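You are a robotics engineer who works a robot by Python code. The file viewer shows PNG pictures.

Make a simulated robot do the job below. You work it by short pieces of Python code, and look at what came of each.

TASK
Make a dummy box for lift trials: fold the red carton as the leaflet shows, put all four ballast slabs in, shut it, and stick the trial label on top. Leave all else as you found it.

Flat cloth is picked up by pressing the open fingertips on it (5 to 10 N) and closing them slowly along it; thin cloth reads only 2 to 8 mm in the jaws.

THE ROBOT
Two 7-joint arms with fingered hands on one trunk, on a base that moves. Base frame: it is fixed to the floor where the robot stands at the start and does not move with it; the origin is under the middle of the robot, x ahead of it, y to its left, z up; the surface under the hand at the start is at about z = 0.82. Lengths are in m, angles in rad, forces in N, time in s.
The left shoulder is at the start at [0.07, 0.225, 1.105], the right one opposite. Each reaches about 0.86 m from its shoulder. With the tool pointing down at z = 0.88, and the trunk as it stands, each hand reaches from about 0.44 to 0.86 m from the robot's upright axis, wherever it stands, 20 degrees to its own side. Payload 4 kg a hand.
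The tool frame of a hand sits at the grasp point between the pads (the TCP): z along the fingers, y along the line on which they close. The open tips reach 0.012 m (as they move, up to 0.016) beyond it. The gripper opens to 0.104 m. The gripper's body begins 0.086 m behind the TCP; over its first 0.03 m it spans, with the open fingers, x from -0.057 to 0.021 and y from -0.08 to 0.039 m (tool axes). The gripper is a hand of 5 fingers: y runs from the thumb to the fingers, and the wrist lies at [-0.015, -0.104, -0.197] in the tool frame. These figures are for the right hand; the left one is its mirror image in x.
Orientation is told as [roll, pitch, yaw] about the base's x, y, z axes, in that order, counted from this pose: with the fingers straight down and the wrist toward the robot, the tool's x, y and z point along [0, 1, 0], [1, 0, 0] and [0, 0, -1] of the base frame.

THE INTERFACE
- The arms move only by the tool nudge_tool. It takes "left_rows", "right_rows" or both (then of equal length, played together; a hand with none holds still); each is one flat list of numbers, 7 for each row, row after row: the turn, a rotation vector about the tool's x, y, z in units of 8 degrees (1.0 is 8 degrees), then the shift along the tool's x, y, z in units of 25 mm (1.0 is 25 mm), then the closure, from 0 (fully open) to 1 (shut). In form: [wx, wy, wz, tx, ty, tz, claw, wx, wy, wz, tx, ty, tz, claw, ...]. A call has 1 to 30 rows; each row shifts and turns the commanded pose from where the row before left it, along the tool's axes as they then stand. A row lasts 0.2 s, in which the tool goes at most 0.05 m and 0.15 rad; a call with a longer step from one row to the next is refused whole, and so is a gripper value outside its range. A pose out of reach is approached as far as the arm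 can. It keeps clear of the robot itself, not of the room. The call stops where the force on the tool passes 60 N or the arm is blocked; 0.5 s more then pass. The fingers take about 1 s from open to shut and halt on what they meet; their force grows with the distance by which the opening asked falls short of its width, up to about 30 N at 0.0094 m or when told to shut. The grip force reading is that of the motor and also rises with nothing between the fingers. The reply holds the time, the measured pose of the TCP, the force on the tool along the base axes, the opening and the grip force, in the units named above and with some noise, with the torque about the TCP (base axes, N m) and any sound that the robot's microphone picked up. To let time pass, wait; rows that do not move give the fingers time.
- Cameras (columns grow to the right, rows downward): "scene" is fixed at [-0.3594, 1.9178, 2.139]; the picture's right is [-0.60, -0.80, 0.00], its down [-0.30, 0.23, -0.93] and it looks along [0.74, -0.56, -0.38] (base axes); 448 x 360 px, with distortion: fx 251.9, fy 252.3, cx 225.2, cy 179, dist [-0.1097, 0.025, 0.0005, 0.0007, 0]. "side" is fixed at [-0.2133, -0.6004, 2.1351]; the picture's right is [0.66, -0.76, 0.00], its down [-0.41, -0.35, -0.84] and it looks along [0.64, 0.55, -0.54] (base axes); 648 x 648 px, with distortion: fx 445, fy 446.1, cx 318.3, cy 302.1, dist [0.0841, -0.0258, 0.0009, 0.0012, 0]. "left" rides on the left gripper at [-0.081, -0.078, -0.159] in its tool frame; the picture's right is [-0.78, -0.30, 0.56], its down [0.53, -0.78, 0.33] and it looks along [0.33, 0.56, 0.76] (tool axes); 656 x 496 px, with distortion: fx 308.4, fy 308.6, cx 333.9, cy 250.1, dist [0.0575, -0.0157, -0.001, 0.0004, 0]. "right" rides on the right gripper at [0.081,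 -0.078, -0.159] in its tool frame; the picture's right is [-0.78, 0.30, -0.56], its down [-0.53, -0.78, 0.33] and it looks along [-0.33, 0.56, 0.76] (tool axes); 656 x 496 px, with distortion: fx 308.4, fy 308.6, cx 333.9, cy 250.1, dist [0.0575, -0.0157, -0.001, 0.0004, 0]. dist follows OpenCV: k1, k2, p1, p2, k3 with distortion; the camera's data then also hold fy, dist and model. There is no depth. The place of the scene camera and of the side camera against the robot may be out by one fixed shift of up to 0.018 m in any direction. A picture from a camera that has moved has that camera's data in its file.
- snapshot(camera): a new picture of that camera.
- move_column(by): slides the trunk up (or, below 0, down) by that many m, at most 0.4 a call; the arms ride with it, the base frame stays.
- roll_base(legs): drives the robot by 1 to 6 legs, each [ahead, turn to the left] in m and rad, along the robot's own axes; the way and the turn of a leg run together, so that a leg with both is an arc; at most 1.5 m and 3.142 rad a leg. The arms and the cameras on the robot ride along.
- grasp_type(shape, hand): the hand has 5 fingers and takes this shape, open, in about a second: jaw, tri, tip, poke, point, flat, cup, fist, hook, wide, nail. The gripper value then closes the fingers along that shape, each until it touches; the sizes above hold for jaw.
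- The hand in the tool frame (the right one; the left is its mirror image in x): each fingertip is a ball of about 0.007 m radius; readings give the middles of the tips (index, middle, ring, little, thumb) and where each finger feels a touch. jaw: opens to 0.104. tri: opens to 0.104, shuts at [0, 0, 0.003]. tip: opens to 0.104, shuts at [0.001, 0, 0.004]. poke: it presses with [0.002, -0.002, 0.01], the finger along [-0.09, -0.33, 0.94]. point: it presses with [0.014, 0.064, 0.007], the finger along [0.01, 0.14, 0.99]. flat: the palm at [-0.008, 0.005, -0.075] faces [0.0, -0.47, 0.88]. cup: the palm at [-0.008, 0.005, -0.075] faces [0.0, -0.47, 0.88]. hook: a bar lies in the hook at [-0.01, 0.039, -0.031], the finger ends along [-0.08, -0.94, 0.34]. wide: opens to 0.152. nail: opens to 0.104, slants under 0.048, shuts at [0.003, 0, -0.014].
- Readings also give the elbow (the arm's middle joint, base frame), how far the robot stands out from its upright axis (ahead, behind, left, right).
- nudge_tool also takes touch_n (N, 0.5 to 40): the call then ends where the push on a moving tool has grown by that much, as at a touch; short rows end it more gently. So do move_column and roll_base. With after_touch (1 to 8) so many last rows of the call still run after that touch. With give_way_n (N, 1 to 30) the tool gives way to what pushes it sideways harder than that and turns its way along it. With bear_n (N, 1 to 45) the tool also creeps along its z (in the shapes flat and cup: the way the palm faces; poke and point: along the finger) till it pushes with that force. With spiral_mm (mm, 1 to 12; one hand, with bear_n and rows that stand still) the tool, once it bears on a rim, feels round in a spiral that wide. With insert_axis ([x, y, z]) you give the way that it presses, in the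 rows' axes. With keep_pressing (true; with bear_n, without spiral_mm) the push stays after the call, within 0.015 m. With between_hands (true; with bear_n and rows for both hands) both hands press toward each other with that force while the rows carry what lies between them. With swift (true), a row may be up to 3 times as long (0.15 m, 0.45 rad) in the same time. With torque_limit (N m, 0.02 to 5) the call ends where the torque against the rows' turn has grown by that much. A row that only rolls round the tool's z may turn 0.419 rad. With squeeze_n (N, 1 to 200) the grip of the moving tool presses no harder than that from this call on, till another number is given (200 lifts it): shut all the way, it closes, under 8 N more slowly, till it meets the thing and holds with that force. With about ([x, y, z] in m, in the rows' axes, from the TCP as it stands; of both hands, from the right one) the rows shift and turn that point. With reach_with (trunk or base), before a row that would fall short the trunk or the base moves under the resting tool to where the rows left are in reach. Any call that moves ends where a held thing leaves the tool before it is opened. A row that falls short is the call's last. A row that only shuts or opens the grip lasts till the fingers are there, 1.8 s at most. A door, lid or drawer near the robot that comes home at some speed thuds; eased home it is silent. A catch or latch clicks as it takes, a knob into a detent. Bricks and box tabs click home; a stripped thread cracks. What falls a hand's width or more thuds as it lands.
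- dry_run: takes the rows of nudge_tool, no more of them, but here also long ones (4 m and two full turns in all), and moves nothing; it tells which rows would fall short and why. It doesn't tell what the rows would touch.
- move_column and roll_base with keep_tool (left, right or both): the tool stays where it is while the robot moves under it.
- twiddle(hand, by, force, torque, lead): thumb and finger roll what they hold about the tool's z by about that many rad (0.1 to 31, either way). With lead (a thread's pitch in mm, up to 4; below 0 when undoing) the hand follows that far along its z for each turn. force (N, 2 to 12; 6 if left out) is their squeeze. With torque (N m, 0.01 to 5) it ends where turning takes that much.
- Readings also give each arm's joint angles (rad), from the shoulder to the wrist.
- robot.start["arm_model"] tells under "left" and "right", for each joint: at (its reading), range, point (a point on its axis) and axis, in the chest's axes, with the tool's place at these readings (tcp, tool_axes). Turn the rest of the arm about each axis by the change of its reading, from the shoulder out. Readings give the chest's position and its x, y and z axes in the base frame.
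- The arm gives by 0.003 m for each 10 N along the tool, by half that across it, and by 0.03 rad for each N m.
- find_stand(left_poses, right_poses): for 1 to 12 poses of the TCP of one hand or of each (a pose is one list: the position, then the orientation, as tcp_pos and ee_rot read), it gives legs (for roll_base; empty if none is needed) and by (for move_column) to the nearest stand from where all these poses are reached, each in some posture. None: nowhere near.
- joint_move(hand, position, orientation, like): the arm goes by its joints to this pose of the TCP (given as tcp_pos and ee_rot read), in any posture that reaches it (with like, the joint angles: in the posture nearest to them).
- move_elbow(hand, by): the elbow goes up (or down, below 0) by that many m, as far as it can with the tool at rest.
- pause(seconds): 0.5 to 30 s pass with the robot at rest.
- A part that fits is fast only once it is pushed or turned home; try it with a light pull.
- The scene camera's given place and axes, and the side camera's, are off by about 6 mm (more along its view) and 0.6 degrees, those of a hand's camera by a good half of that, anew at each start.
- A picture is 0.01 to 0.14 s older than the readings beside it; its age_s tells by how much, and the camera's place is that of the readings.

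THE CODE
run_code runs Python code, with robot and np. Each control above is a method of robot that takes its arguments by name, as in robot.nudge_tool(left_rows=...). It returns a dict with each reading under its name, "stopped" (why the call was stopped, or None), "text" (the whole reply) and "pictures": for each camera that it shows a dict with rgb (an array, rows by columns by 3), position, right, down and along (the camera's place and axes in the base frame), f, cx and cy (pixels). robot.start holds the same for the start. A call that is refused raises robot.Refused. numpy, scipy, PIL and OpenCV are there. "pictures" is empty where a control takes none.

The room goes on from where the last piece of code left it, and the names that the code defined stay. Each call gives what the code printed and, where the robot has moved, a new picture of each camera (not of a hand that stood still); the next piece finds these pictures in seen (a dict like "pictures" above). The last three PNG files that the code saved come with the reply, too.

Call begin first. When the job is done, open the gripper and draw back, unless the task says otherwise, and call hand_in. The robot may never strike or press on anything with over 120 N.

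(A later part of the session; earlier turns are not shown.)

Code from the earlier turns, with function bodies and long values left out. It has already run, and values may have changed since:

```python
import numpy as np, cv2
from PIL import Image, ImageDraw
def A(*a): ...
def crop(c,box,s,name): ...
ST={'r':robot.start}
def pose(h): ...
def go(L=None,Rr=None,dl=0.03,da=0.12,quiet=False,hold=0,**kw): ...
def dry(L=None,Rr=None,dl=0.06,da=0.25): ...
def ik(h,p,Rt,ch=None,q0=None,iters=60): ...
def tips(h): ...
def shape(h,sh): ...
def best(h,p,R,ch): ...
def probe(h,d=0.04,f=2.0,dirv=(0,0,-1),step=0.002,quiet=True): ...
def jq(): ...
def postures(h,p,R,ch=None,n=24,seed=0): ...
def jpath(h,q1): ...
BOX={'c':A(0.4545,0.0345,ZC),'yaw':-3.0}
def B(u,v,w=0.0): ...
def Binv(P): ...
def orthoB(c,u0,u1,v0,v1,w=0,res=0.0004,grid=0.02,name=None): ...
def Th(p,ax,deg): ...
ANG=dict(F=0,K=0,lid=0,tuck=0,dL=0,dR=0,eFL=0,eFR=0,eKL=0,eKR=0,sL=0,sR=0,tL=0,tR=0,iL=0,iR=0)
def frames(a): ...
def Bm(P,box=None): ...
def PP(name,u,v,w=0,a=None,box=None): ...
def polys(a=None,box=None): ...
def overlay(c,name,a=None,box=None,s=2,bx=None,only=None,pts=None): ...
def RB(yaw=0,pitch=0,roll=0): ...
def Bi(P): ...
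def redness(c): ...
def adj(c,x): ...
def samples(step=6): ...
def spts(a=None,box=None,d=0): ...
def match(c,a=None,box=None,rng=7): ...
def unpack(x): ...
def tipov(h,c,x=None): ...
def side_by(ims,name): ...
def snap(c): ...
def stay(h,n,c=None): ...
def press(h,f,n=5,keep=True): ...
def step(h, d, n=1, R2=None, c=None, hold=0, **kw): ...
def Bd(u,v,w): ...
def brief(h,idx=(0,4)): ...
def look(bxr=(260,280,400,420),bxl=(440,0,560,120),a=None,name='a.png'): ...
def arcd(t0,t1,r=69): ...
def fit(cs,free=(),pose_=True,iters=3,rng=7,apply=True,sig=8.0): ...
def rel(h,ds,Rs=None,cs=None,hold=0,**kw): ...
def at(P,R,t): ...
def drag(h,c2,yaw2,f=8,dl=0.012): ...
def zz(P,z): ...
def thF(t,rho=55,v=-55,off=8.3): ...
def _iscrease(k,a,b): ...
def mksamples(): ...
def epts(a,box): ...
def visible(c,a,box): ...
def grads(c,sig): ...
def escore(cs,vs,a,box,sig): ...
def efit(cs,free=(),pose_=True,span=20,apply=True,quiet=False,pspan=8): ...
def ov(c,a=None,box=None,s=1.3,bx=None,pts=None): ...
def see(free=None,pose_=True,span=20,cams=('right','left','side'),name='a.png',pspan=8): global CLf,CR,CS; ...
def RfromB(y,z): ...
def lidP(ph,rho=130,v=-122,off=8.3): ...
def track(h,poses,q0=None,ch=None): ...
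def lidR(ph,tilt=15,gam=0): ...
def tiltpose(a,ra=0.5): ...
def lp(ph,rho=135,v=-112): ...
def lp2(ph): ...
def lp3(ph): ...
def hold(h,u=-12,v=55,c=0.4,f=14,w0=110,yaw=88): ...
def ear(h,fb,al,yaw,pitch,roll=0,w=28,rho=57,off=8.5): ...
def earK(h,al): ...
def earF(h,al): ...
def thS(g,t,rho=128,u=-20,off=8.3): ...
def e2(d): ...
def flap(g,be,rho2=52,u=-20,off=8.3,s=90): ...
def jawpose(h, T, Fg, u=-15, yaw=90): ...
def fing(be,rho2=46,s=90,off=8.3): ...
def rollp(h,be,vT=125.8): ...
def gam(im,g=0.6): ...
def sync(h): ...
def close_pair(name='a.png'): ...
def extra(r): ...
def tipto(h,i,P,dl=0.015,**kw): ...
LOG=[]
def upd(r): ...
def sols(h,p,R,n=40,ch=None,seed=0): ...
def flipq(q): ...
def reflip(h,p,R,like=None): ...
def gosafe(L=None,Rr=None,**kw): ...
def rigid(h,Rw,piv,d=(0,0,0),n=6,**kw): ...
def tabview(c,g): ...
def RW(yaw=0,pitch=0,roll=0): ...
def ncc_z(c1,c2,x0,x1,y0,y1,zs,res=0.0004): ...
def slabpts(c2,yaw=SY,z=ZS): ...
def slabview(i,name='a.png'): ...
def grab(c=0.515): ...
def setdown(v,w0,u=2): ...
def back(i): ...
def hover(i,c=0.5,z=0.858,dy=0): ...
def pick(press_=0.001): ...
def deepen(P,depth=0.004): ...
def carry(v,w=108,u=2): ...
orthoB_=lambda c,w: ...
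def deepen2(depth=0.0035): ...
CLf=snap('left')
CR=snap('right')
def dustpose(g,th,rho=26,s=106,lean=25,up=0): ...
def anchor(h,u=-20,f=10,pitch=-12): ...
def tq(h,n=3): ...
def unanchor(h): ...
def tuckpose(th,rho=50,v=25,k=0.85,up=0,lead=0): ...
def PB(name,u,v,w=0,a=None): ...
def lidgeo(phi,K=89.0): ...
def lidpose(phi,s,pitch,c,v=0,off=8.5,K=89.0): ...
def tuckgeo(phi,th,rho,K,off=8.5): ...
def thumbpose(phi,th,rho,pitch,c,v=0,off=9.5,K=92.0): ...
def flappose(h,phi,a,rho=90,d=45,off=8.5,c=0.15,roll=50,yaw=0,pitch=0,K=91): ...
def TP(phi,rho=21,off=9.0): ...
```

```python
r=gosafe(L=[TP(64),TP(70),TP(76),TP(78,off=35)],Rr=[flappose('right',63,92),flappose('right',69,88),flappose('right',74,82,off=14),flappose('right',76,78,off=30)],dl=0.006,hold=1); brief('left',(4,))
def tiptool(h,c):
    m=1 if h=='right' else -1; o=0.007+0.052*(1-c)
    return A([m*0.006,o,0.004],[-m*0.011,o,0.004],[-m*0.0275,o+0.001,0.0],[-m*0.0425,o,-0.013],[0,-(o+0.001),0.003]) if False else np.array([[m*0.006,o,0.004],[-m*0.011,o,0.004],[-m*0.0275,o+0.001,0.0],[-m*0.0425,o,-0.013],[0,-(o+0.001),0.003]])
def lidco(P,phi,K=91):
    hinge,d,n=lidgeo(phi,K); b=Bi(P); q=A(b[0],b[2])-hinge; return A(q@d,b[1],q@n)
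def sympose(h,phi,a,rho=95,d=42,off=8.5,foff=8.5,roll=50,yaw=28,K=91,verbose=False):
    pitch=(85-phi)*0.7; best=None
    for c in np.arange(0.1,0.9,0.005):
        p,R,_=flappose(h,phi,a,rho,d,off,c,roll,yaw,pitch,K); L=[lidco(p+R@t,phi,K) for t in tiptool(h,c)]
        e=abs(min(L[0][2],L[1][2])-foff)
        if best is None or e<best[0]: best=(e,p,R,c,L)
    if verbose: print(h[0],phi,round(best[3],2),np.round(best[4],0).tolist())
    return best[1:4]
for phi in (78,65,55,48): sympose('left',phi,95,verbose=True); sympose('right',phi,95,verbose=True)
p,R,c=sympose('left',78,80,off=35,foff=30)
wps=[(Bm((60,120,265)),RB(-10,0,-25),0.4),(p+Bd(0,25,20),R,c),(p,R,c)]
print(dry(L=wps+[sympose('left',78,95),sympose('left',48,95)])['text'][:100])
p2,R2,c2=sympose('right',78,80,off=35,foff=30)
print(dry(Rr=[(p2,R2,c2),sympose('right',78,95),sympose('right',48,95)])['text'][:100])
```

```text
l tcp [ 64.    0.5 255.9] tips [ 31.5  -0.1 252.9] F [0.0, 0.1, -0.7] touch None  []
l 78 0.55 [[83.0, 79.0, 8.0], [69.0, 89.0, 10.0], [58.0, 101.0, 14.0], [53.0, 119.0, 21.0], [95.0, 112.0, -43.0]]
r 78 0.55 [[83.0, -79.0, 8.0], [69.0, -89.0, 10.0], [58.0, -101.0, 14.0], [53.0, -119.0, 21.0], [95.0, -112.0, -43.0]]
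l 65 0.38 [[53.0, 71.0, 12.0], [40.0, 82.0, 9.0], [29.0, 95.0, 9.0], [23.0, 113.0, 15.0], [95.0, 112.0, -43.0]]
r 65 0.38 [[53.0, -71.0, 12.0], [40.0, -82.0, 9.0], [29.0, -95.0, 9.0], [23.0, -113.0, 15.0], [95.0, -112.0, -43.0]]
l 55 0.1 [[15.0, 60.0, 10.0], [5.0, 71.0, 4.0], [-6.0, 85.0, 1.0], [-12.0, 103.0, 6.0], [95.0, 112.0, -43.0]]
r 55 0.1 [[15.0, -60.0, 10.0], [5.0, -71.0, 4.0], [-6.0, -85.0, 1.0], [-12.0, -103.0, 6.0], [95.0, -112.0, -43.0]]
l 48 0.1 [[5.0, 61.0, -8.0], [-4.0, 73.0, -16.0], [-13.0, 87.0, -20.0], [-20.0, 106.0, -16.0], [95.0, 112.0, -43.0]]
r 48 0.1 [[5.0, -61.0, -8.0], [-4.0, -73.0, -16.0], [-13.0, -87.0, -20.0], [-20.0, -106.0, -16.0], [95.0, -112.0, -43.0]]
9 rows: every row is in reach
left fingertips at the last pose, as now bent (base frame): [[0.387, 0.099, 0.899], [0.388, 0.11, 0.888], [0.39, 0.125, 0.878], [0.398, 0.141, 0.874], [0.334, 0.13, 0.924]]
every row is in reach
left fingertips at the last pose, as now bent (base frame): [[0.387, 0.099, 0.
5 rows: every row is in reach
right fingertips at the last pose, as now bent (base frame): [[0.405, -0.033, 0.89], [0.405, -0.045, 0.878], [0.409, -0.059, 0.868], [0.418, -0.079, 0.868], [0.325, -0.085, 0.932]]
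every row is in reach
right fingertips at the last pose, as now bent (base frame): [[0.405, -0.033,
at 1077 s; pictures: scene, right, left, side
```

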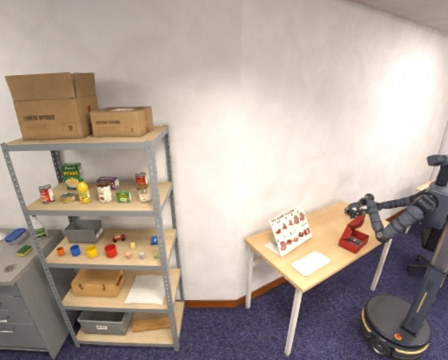

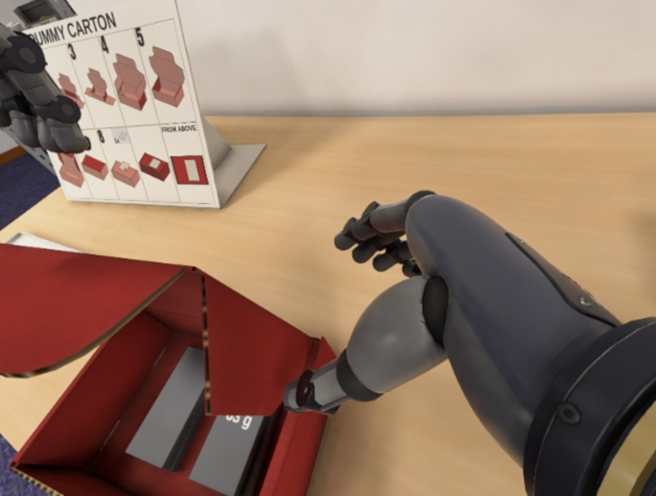

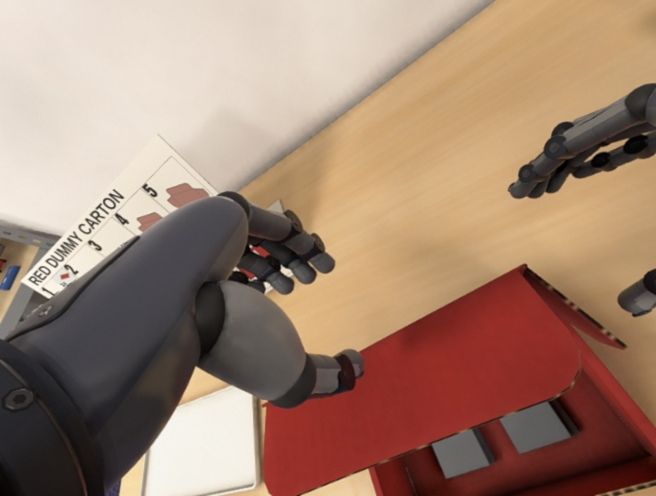

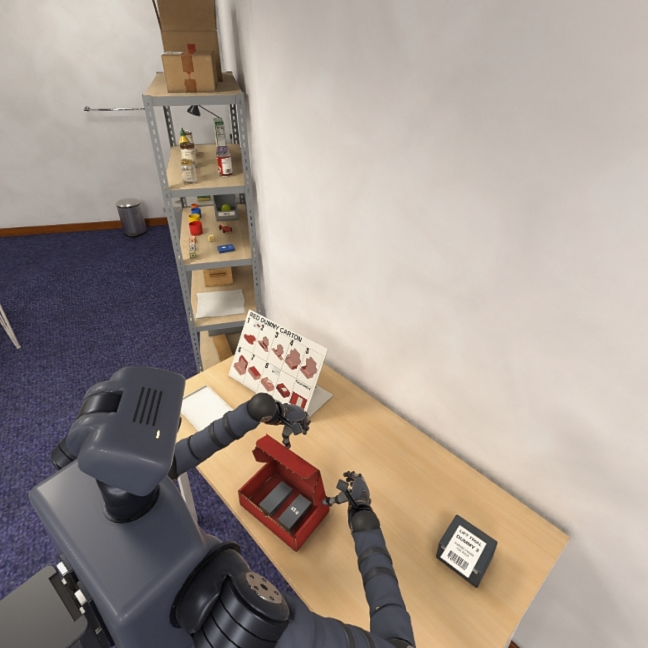

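```python
def sympose(h,phi,a,rho=95,d=42,off=8.5,foff=8.5,roll=50,yaw=24,K=91,verbose=False):
    pitch=-(92-phi)*0.85; best=None
    for c in np.arange(0.1,0.9,0.005):
        p,R,_=flappose(h,phi,a,rho,d,off,c,roll,yaw,pitch,K); L=[lidco(p+R@t,phi,K) for t in tiptool(h,c)]
        e=abs(min(L[0][2],L[1][2])-foff)
        if best is None or e<best[0]: best=(e,p,R,c,L)
    if verbose: print(h[0],phi,round(best[3],2),np.round(best[4],0).tolist(),'wrist',Bi(best[1]+best[2]@A(-0.015 if h=='right' else 0.015,-0.104,-0.197)))
    return best[1:4]
for phi in (78,65,55,48): sympose('left',phi,95,verbose=True)
p,R,c=sympose('left',78,80,off=35,foff=30,verbose=True)
wps=[(Bm((60,120,265)),RB(-10,-5,-25),0.4),(p+Bd(0,25,20),R,c),(p,R,c)]
print(dry(L=wps+[sympose('left',78,95),sympose('left',48,95)])['text'][:60])
p2,R2,c2=sympose('right',78,80,off=35,foff=30)
print(dry(Rr=[(p2,R2,c2),sympose('right',78,95),sympose('right',48,95)])['text'][:60])
r=gosafe(L=wps,dl=0.02); r=gosafe(Rr=[(p2+Bd(0,-10,0),R2,c2),(p2,R2,c2)],dl=0.015); jq(); brief('left'); brief('right')
ANG.update(K=92,lid=9,tuck=66,dR=82,dL=80)
see(free=['K','lid','tuck','dR','dL'],pose_=True,span=10,pspan=4)
```

```text
l 78 0.59 [[100.0, 85.0, 9.0], [86.0, 94.0, 13.0], [75.0, 105.0, 19.0], [70.0, 123.0, 26.0], [95.0, 112.0, -43.0]] wrist [ -7.9 300.1 252.2]
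l 65 0.6 [[100.0, 87.0, 8.0], [85.0, 95.0, 12.0], [73.0, 105.0, 17.0], [66.0, 123.0, 23.0], [95.0, 112.0, -43.0]] wrist [-41.4 307.3 215.6]
l 55 0.61 [[99.0, 89.0, 8.0], [84.0, 96.0, 11.0], [71.0, 106.0, 15.0], [63.0, 124.0, 20.0], [95.0, 112.0, -43.0]] wrist [-61.8 311.7 182.7]
l 48 0.62 [[98.0, 91.0, 9.0], [83.0, 98.0, 10.0], [69.0, 107.0, 14.0], [61.0, 125.0, 19.0], [95.0, 112.0, -43.0]] wrist [-73.  314.  157.9]
l 78 0.44 [[100.0, 116.0, 30.0], [87.0, 125.0, 34.0], [75.0, 136.0, 40.0], [71.0, 154.0, 47.0], [95.0, 149.0, -35.0]] wrist [  6.2 334.  255.3]
9 rows: every row is in reach
left fingertips at the last pose, as now bent (base frame): [[0.358, 0.117, 0.974], [0.369, 0.123, 0.965], [0.381, 0.134, 0.956], [0.391, 0.15, 0.955], [0.313, 0.14, 0.931]]
every row is in reach
left fingertips at the last pose, as n
5 rows: every row is in reach
right fingertips at the last pose, as now bent (base frame): [[0.375, -0.055, 0.984], [0.387, -0.061, 0.973], [0.4, -0.071, 0.966], [0.409, -0.09, 0.963], [0.306, -0.094, 0.917]]
every row is in reach
right fingertips at the last pose, as 
left [0.316, 0.466, 0.08, 1.096, 1.607, -1.363, -0.635] elbow [0.0392, 0.2683, 1.1224]
right [1.286, 0.49, -2.206, 1.311, 0.981, 0.457, 1.307] elbow [0.2149, -0.4704, 1.2983]
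chest [-0.1389, -0.1061, 1.3948] [-0.1404, -0.1059, 0.0]
l tcp [ 57.3 135.3 164.7] tips [ 86.6 114.8 174.4] [ 23.9 147.5 154.6] F [-0.5, -0.5, -0.1] touch None  []
r tcp [  55.2 -137.2  162.6] tips [  83.4 -116.9  172.2] [  24.1 -148.1  153.8] F [0.5, -0.4, 0.7] touch None  []
efit d [-2.1 -1.5] 0.4 {'K': 92.0, 'lid': 9.0, 'tuck': 62.5, 'dR': 74.5, 'dL': 77.8} box [0.336  0.0261] 2.6
at 1082 s; pictures: scene, right, left, side, a.png
```

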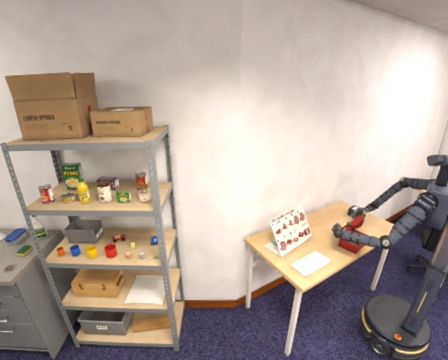

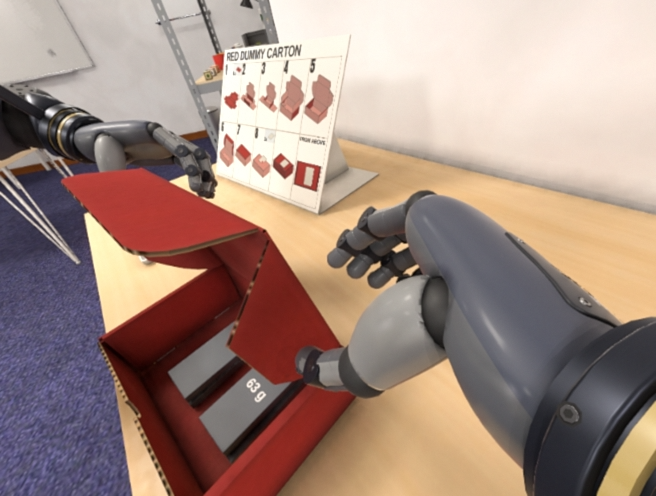

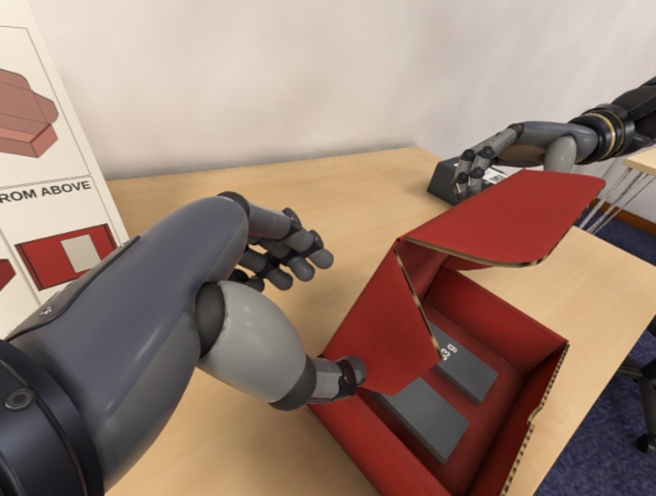

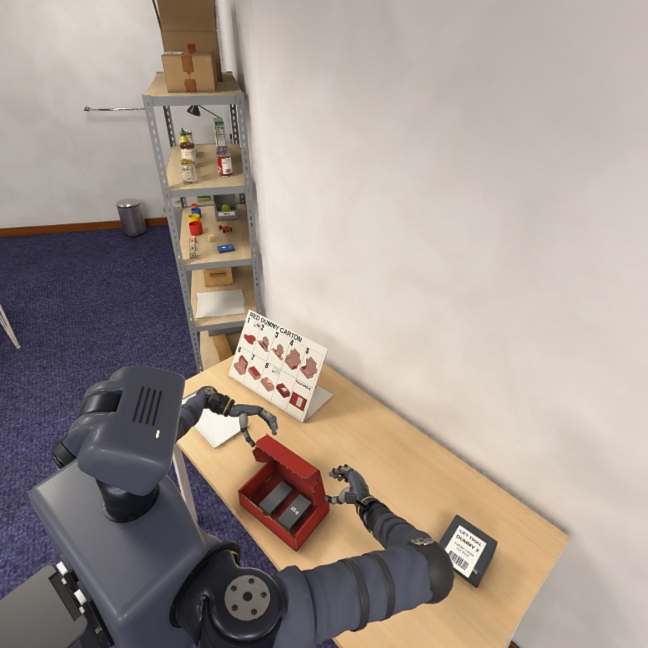

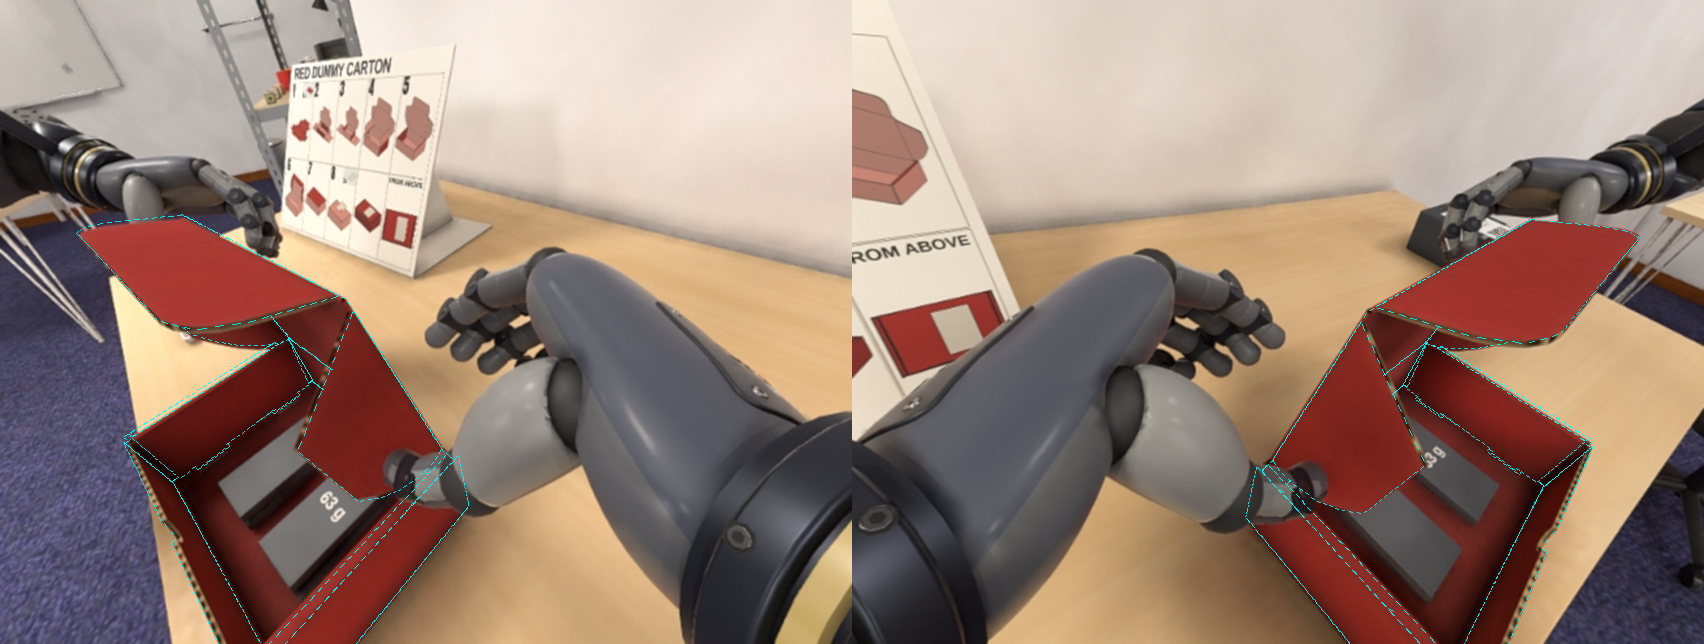

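```python
def both(phi,a,**k): return dict(L=[sympose('left',phi,a,**k)],Rr=[sympose('right',phi,a,**k)])
r=gosafe(**both(79,80,off=11,foff=22),dl=0.01)
r=gosafe(**both(79,96,foff=14),dl=0.005,hold=2); brief('left'); brief('right')
for phi in (76,70,64,58):
    r=gosafe(**both(phi,96),dl=0.005,hold=3); print(phi); brief('left'); brief('right')
ANG.update(K=91,lid=31,tuck=63,dR=94,dL=94)
see(free=['K','lid','tuck','dR','dL'],pose_=True,span=8,pspan=6); jq()
```

```text
l tcp [ 48.3 100.2 163.8] tips [ 73.5  81.5 171.8] [ 15.7 113.4 154.7] F [0.14, 0.54, 0.15] touch [None, None, None, None, [-0.0027, -0.0327, 0.0079]]  []
r tcp [  46.2 -101.2  161.8] tips [ 70.9 -82.5 169.7] [  13.2 -113.2  152.8] F [0.31, -0.45, -0.11] touch [None, None, None, None, [0.0035, -0.0336, 0.008]]  []
76
l tcp [ 36.4 102.5 159.1] tips [ 58.6  84.8 167.8] [  7.  113.2 149.4] F [0.06, 0.62, -0.01] touch [[-0.0076, 0.0233, 0.0063], None, None, None, [-0.0026, -0.0289, 0.0099]]  []
r tcp [  39.  -102.1  160. ] tips [ 60.5 -85.4 168.2] [  11.5 -111.1  150.9] F [-0.02, -0.3, 0.18] touch [None, None, None, None, [0.0036, -0.0313, 0.011]]  []
70
l tcp [ 30.2 101.2 154.6] tips [ 47.5  85.6 164.6] [  7.2 108.6 143.9] F [0.59, 1.16, 1.18] touch [[-0.0066, 0.0185, 0.0057], None, None, None, [-0.0023, -0.0223, 0.007]]  []
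r tcp [  27.  -102.1  155.6] tips [ 48.9 -84.7 167.2] [   1.2 -110.8  144.6] F [0.0, -0.5, -0.02] touch [None, None, None, None, [0.0035, -0.0278, 0.01]]  []
64
l tcp [ 19.  102.7 148. ] tips [ 38.9  87.5 162. ] [ -7.2 110.7 134.7] F [0.96, 0.64, 0.33] touch [[-0.0067, 0.0232, 0.0059], None, None, None, [-0.0017, -0.0275, 0.0093]]  []
r tcp [  21.3 -104.   148.5] tips [ 41.4 -87.4 161.2] [  -3.5 -112.4  135.2] F [0.65, -0.64, 0.72] touch [[0.0071, 0.0224, 0.0058], None, None, None, [0.0045, -0.0304, 0.0109]]  []
58
l tcp [ 14.2 103.6 142.6] tips [ 32.3  87.6 157.4] [ -8.4 111.4 126.7] F [-0.19, 1.12, 0.33] touch [None, None, None, None, [-0.0031, -0.0256, 0.0089]]  []
r tcp [  11.5 -103.   142.2] tips [ 30.4 -86.8 157.2] [ -12.  -110.8  126.5] F [1.41, -0.88, 1.17] touch [[0.0067, 0.0231, 0.0055], None, None, None, [0.0036, -0.0299, 0.0117]]  []
efit d [-3.2  0.6] 0.04 {'K': 89.2, 'lid': 32.3, 'tuck': 58.0, 'dR': 95.0, 'dL': 99.0} box [0.3328 0.0265] 2.63
left [0.108, 0.335, 0.215, 1.192, 1.759, -1.34, -0.983] elbow [-0.018, 0.2313, 1.0884]
right [0.965, 0.531, -1.918, 1.337, 1.007, 0.55, 0.808] elbow [0.169, -0.4814, 1.2252]
chest [-0.1391, -0.1059, 1.3968] [-0.1404, -0.1059, 0.0]
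at 1091 s; pictures: scene, right, left, side, a.png
```

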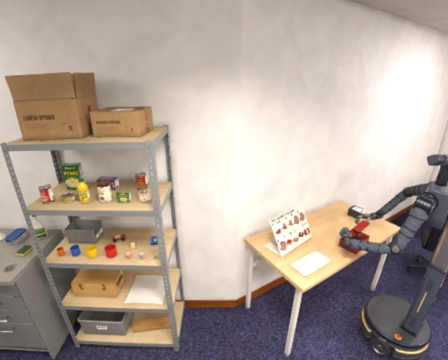

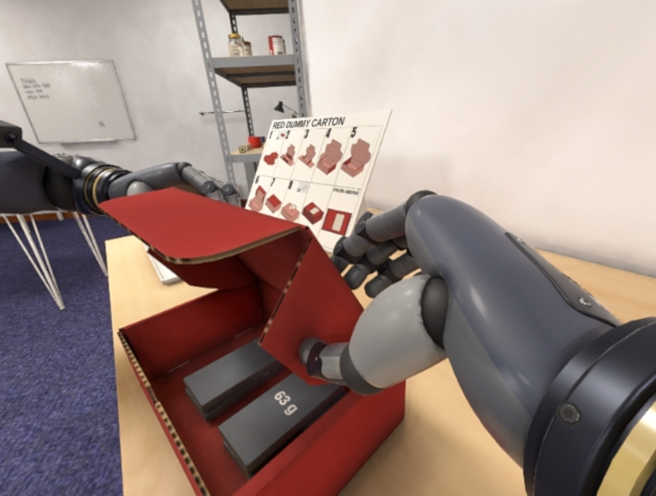

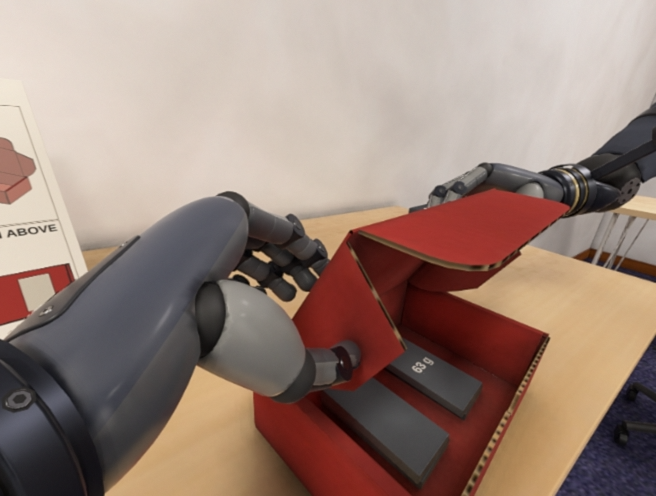

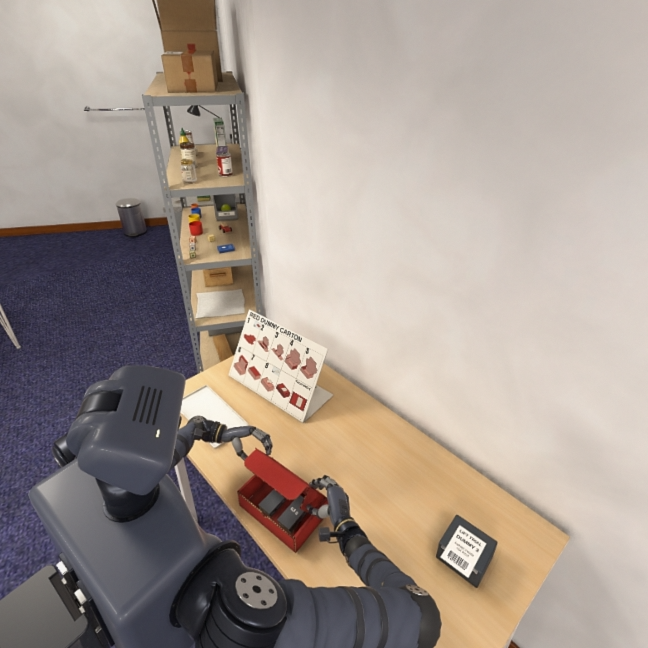

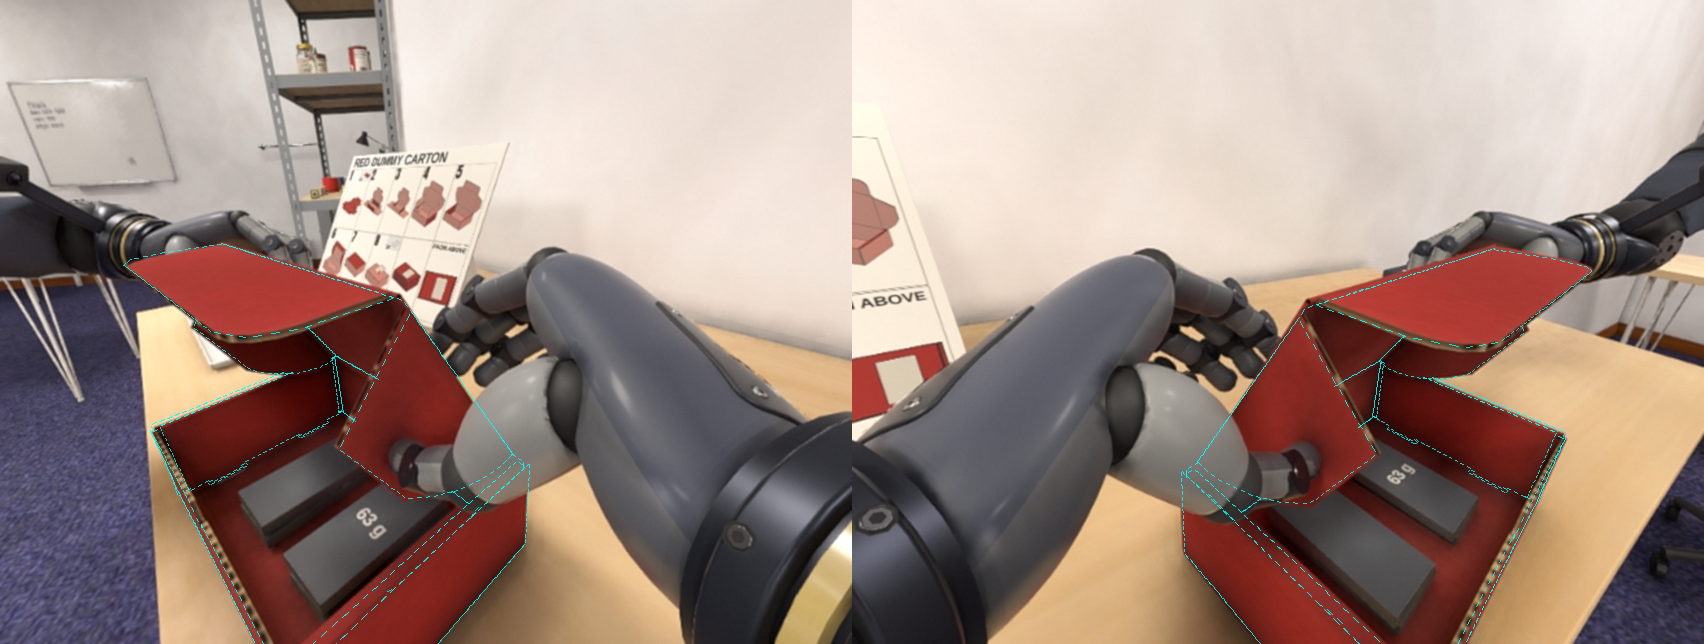

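```python
side_by([gam(crop(CR,(110,270,290,400),4.6,'c.png'),0.6) if False else crop(CR,(110,270,290,400),4.6,'c.png'),crop(CLf,(390,270,570,400),4.6,'c.png')],'c.png')
im=np.asarray(Image.open('c.png')).astype(float)/255; Image.fromarray((np.clip(im*1.6,0,1)**0.7*255).astype(np.uint8)).save('c.png')
for phi in (54,49,44):
    r=gosafe(**both(phi,95,rho=100,d=38),dl=0.005,hold=3); print(phi); brief('left'); brief('right')
ANG.update(K=90,lid=46,tuck=58,dR=94,dL=94)
see(free=['K','lid','tuck','dR','dL','F'],pose_=True,span=8,pspan=6); jq()
```

```text
54
l tcp [  5.7 107.5 143. ] tips [ 18.9  93.9 157.3] [ -8.4 112.5 131.2] F [0.65, 0.71, 0.85] touch [[-0.0075, 0.0161, 0.005], None, None, None, [-0.003, -0.0217, 0.0114]]  []
r tcp [   8.4 -104.7  144.3] tips [ 21.  -92.5 158.1] [  -6.7 -109.4  130.5] F [0.67, -0.4, 0.1] touch [[0.0078, 0.0154, 0.0057], None, None, None, [0.0031, -0.0219, 0.0118]]  []
49
l tcp [  0.  105.2 136.5] tips [ 14.6  91.  153.5] [-20.  111.9 118.4] F [0.07, 1.01, 0.06] touch [None, None, None, None, [-0.0027, -0.0286, 0.0103]]  []
r tcp [  -1.7 -106.9  135.4] tips [ 13.1 -92.3 153.4] [ -20.  -113.1  118.5] F [1.0, -0.81, 1.19] touch [[0.0075, 0.0209, 0.005], None, None, None, [0.0035, -0.0294, 0.0121]]  []
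44
l tcp [ -5.3 106.9 128.8] tips [  8.4  93.2 146.8] [-23.1 112.5 110.3] F [0.22, 0.71, 0.5] touch [[-0.0079, 0.0191, 0.0042], None, None, None, [-0.0028, -0.0275, 0.0126]]  []
r tcp [  -4.3 -107.3  127.8] tips [  9.2 -93.5 146.1] [ -21.2 -112.9  109.3] F [0.55, -0.53, 1.53] touch [[0.0071, 0.019, 0.0054], None, None, None, [0.0037, -0.0292, 0.012]]  []
efit d [-10.1   1.2] 0.67 {'K': 84.7, 'lid': 45.8, 'tuck': 56.7, 'dR': 93.6, 'dL': 90.5, 'F': 83.6} box [0.3227 0.0273] 3.3
left [0.086, 0.288, 0.29, 1.08, 1.873, -1.449, -1.264] elbow [-0.0247, 0.2185, 1.0862]
right [0.829, 0.511, -1.864, 1.244, 0.939, 0.768, 0.658] elbow [0.1469, -0.4771, 1.1913]
chest [-0.1392, -0.1058, 1.3968] [-0.1404, -0.1059, 0.0]
at 1097 s; pictures: scene, right, left, side, c.png, a.png
```

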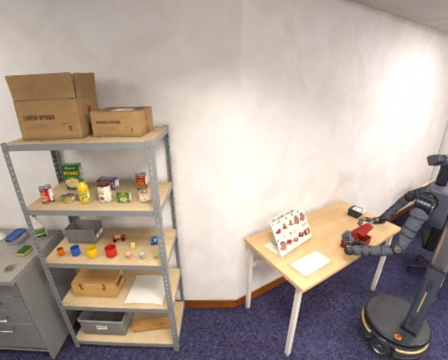

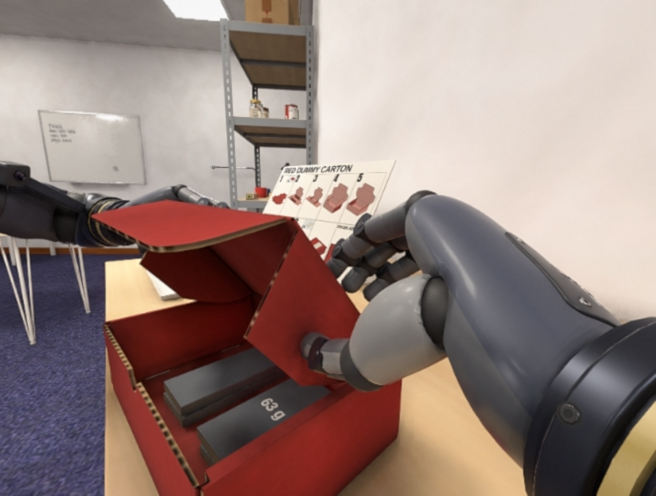

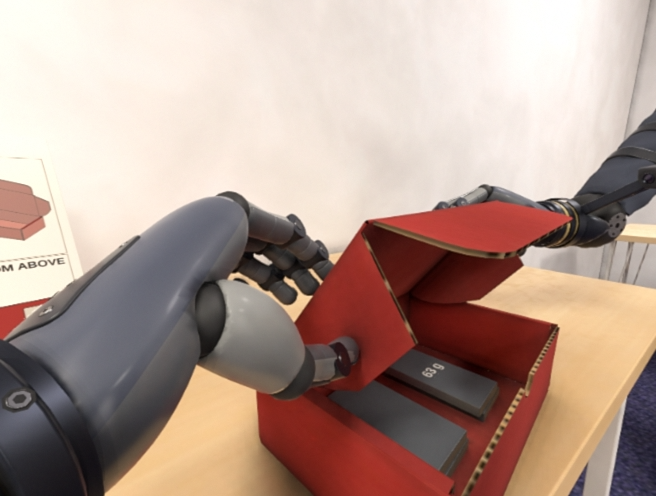

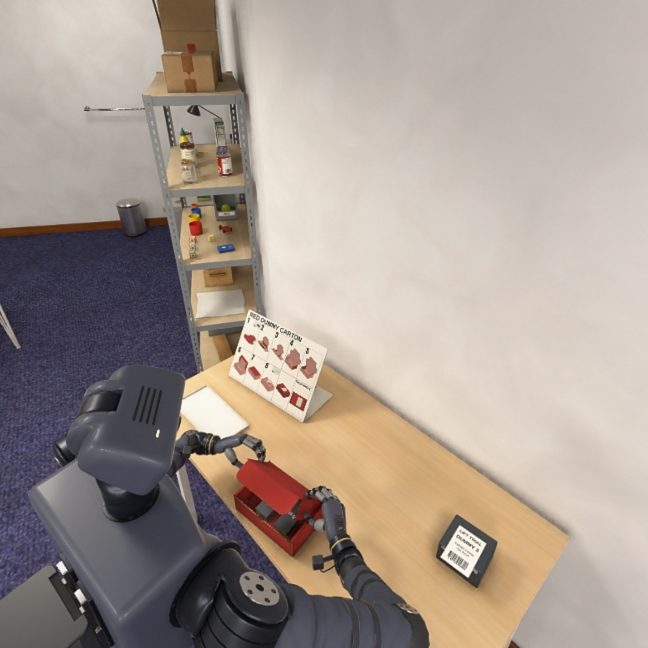

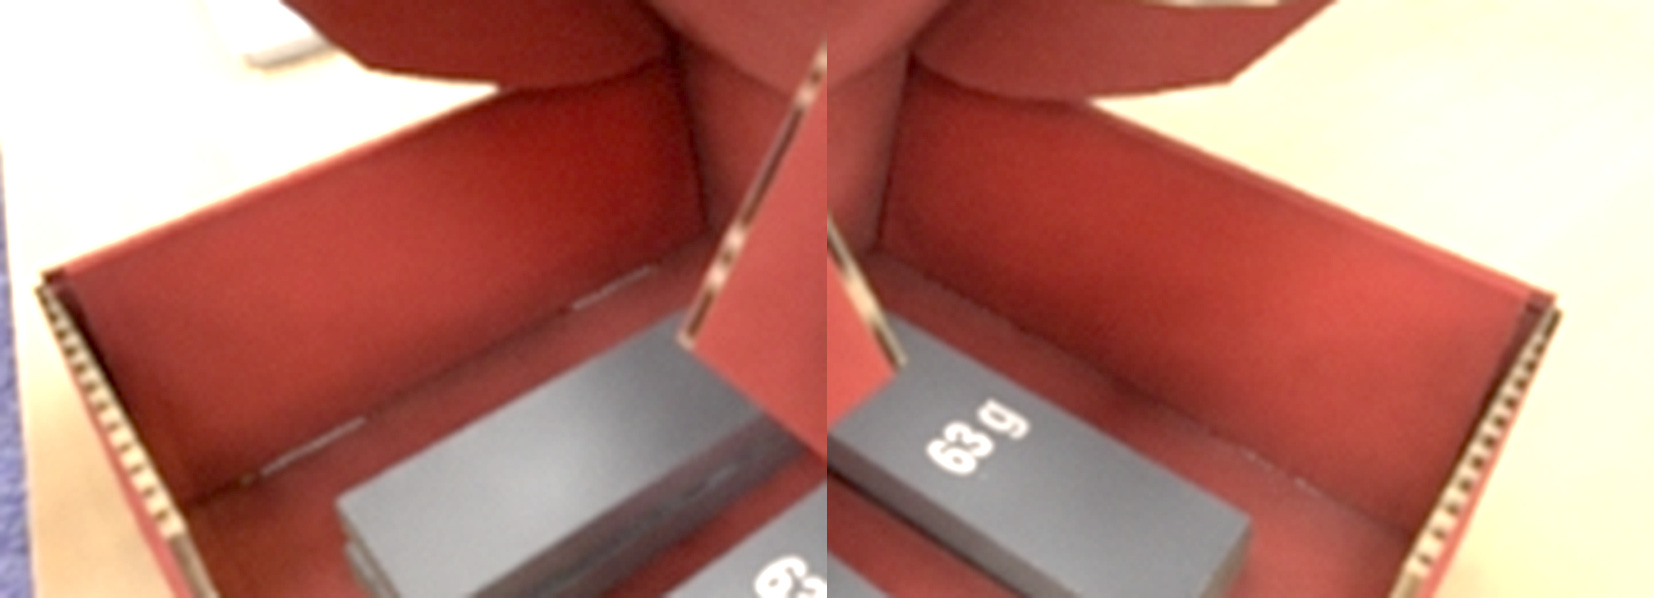

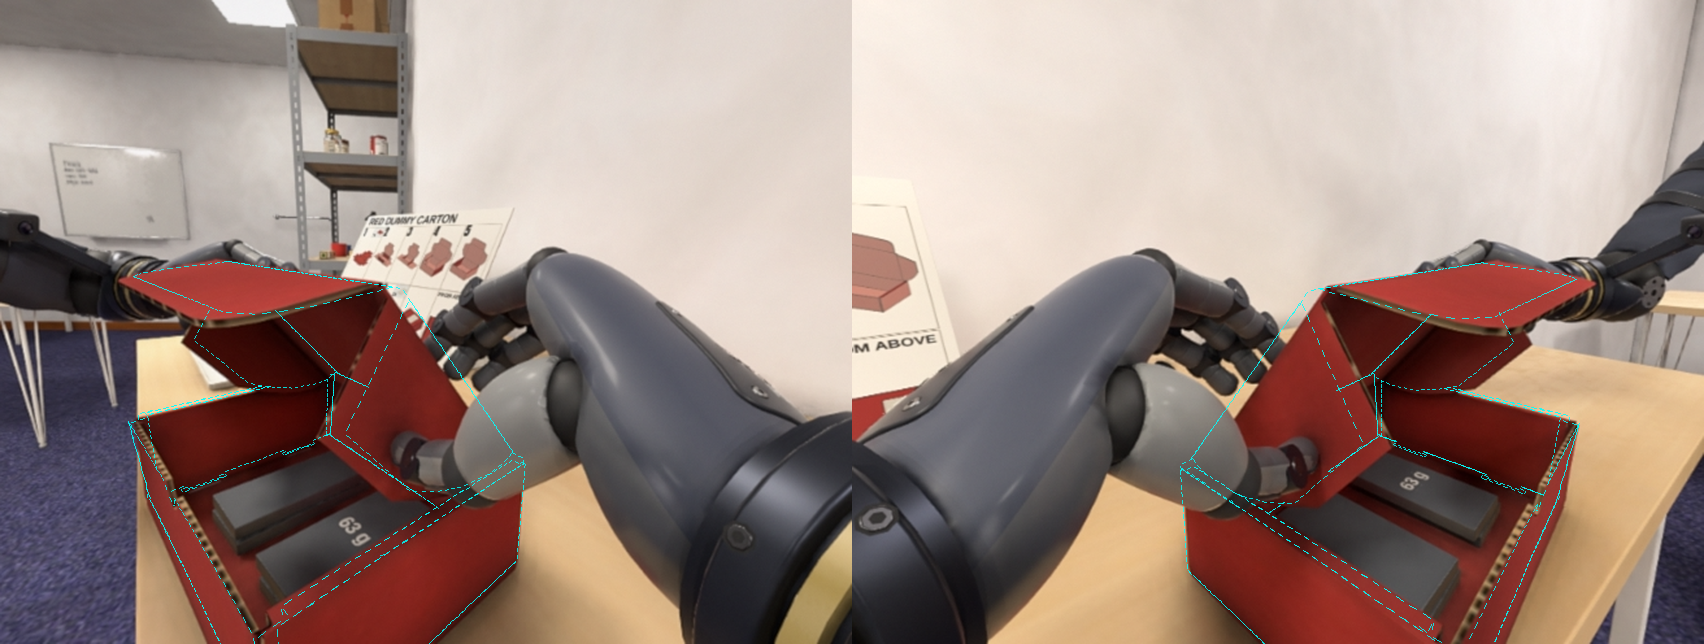

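```python
BOX['c'][:2]=(0.321,0.027); BOX['yaw']=2.8
ANG.update(K=92,lid=41,tuck=58,dR=94,dL=94,F=88)
efit([CR,CLf],free=['K','lid','tuck'],pose_=True,span=8,pspan=6)
efit([CR,CLf],free=['K','lid','tuck','dR','dL','F'],pose_=True,span=5,pspan=3)
side_by([ov(CR),ov(CLf)],'a.png'); brief('left'); brief('right')
```

```text
efit d [-3.3  0. ] 0.17 {'K': 89.3, 'lid': 41.0, 'tuck': 59.2} box [0.3177 0.0268] 2.97
efit d [ 0.4 -0.3] -0.14 {'K': 89.4, 'lid': 40.9, 'tuck': 59.3, 'dR': 94.1, 'dL': 95.0, 'F': 90.2} box [0.3181 0.0266] 2.83
l tcp [  9.7 106.2 128.8] tips [ 23.4  92.4 146.8] [ -8.1 111.8 110.3] F [0.22, 0.71, 0.5] touch [[-0.0079, 0.0191, 0.0042], None, None, None, [-0.0028, -0.0275, 0.0126]]  []
r tcp [  10.  -108.   127.8] tips [ 23.6 -94.3 146.1] [  -7.  -113.6  109.3] F [0.55, -0.53, 1.53] touch [[0.0071, 0.019, 0.0054], None, None, None, [0.0037, -0.0292, 0.012]]  []
at 1097 s; pictures: a.png
```

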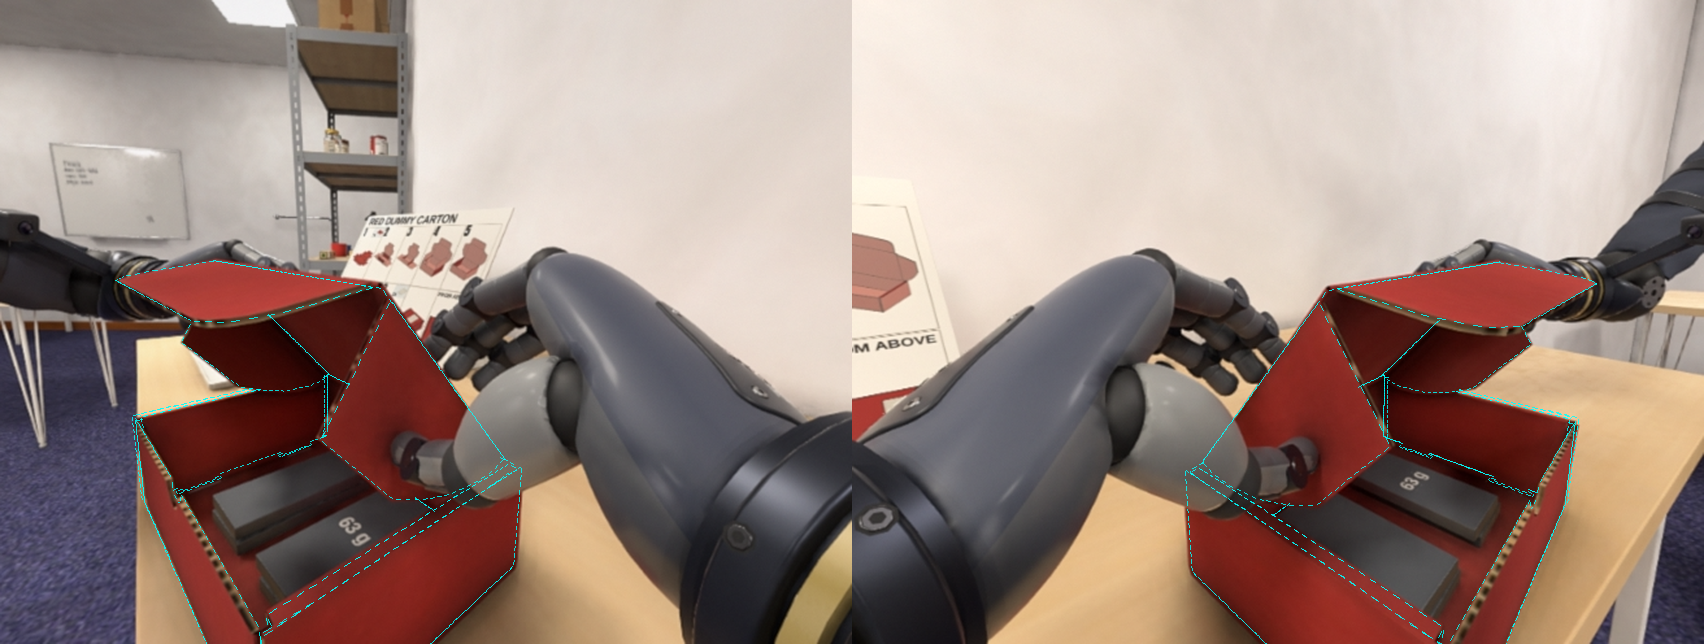

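```python
hinge,d,n=lidgeo(50,90); D=Bd(-3*d[0],0,-3*d[1])
pl,Rl=pose('left'); pr,Rr_=pose('right')
r=go(L=[(pl+D,Rl)],Rr=[(pr+D,Rr_)],dl=0.003,quiet=True,hold=1)
pl,Rl=pose('left')
r=gosafe(L=[(pl+Bd(5,12,6),Rl,0.55),(pl+Bd(5,55,15),Rl,0.55)],dl=0.008); brief('right')
Rt=RB(0,-10,-45); tt=A(0,-0.008,0.003)
r=gosafe(L=[(at(Bm((-40,160,125)),Rt,tt),Rt,1.0),(at(Bm((-42,124,100)),Rt,tt),Rt,1.0),(at(Bm((-42,116,90)),Rt,tt),Rt,1.0)],dl=0.015); brief('left'); brief('right')
ANG.update(dL=88)
see(free=['K','lid','tuck','dL'],pose_=True,span=6,pspan=5)
```

```text
r tcp [  11.5 -108.   126.2] tips [ 25.1 -94.2 144.5] [  -6.9 -114.1  107.1] F [0.3, -1.7, 0.4] touch [[0.0068, 0.0199, 0.0059], None, None, None, [0.0045, -0.0292, 0.0106]]  []
l tcp [-33.7 118.5  93.4] tips [-31.  110.9  95.9] [-31.  119.8  91.4] F [-0.6, 0.2, 0.3] touch None  []
r tcp [  11.1 -108.4  126.4] tips [ 24.1 -95.  143.6] [  -5.2 -113.   109. ] F [0.7, -0.9, 1.7] touch [[0.0082, 0.0186, 0.006], None, None, None, [0.0022, -0.0286, 0.0122]]  []
efit d [-1.6 -0.4] -0.66 {'K': 89.2, 'lid': 40.3, 'tuck': 59.7, 'dL': 92.3} box [0.3165 0.0261] 2.17
at 1102 s; pictures: scene, left, side, a.png
```

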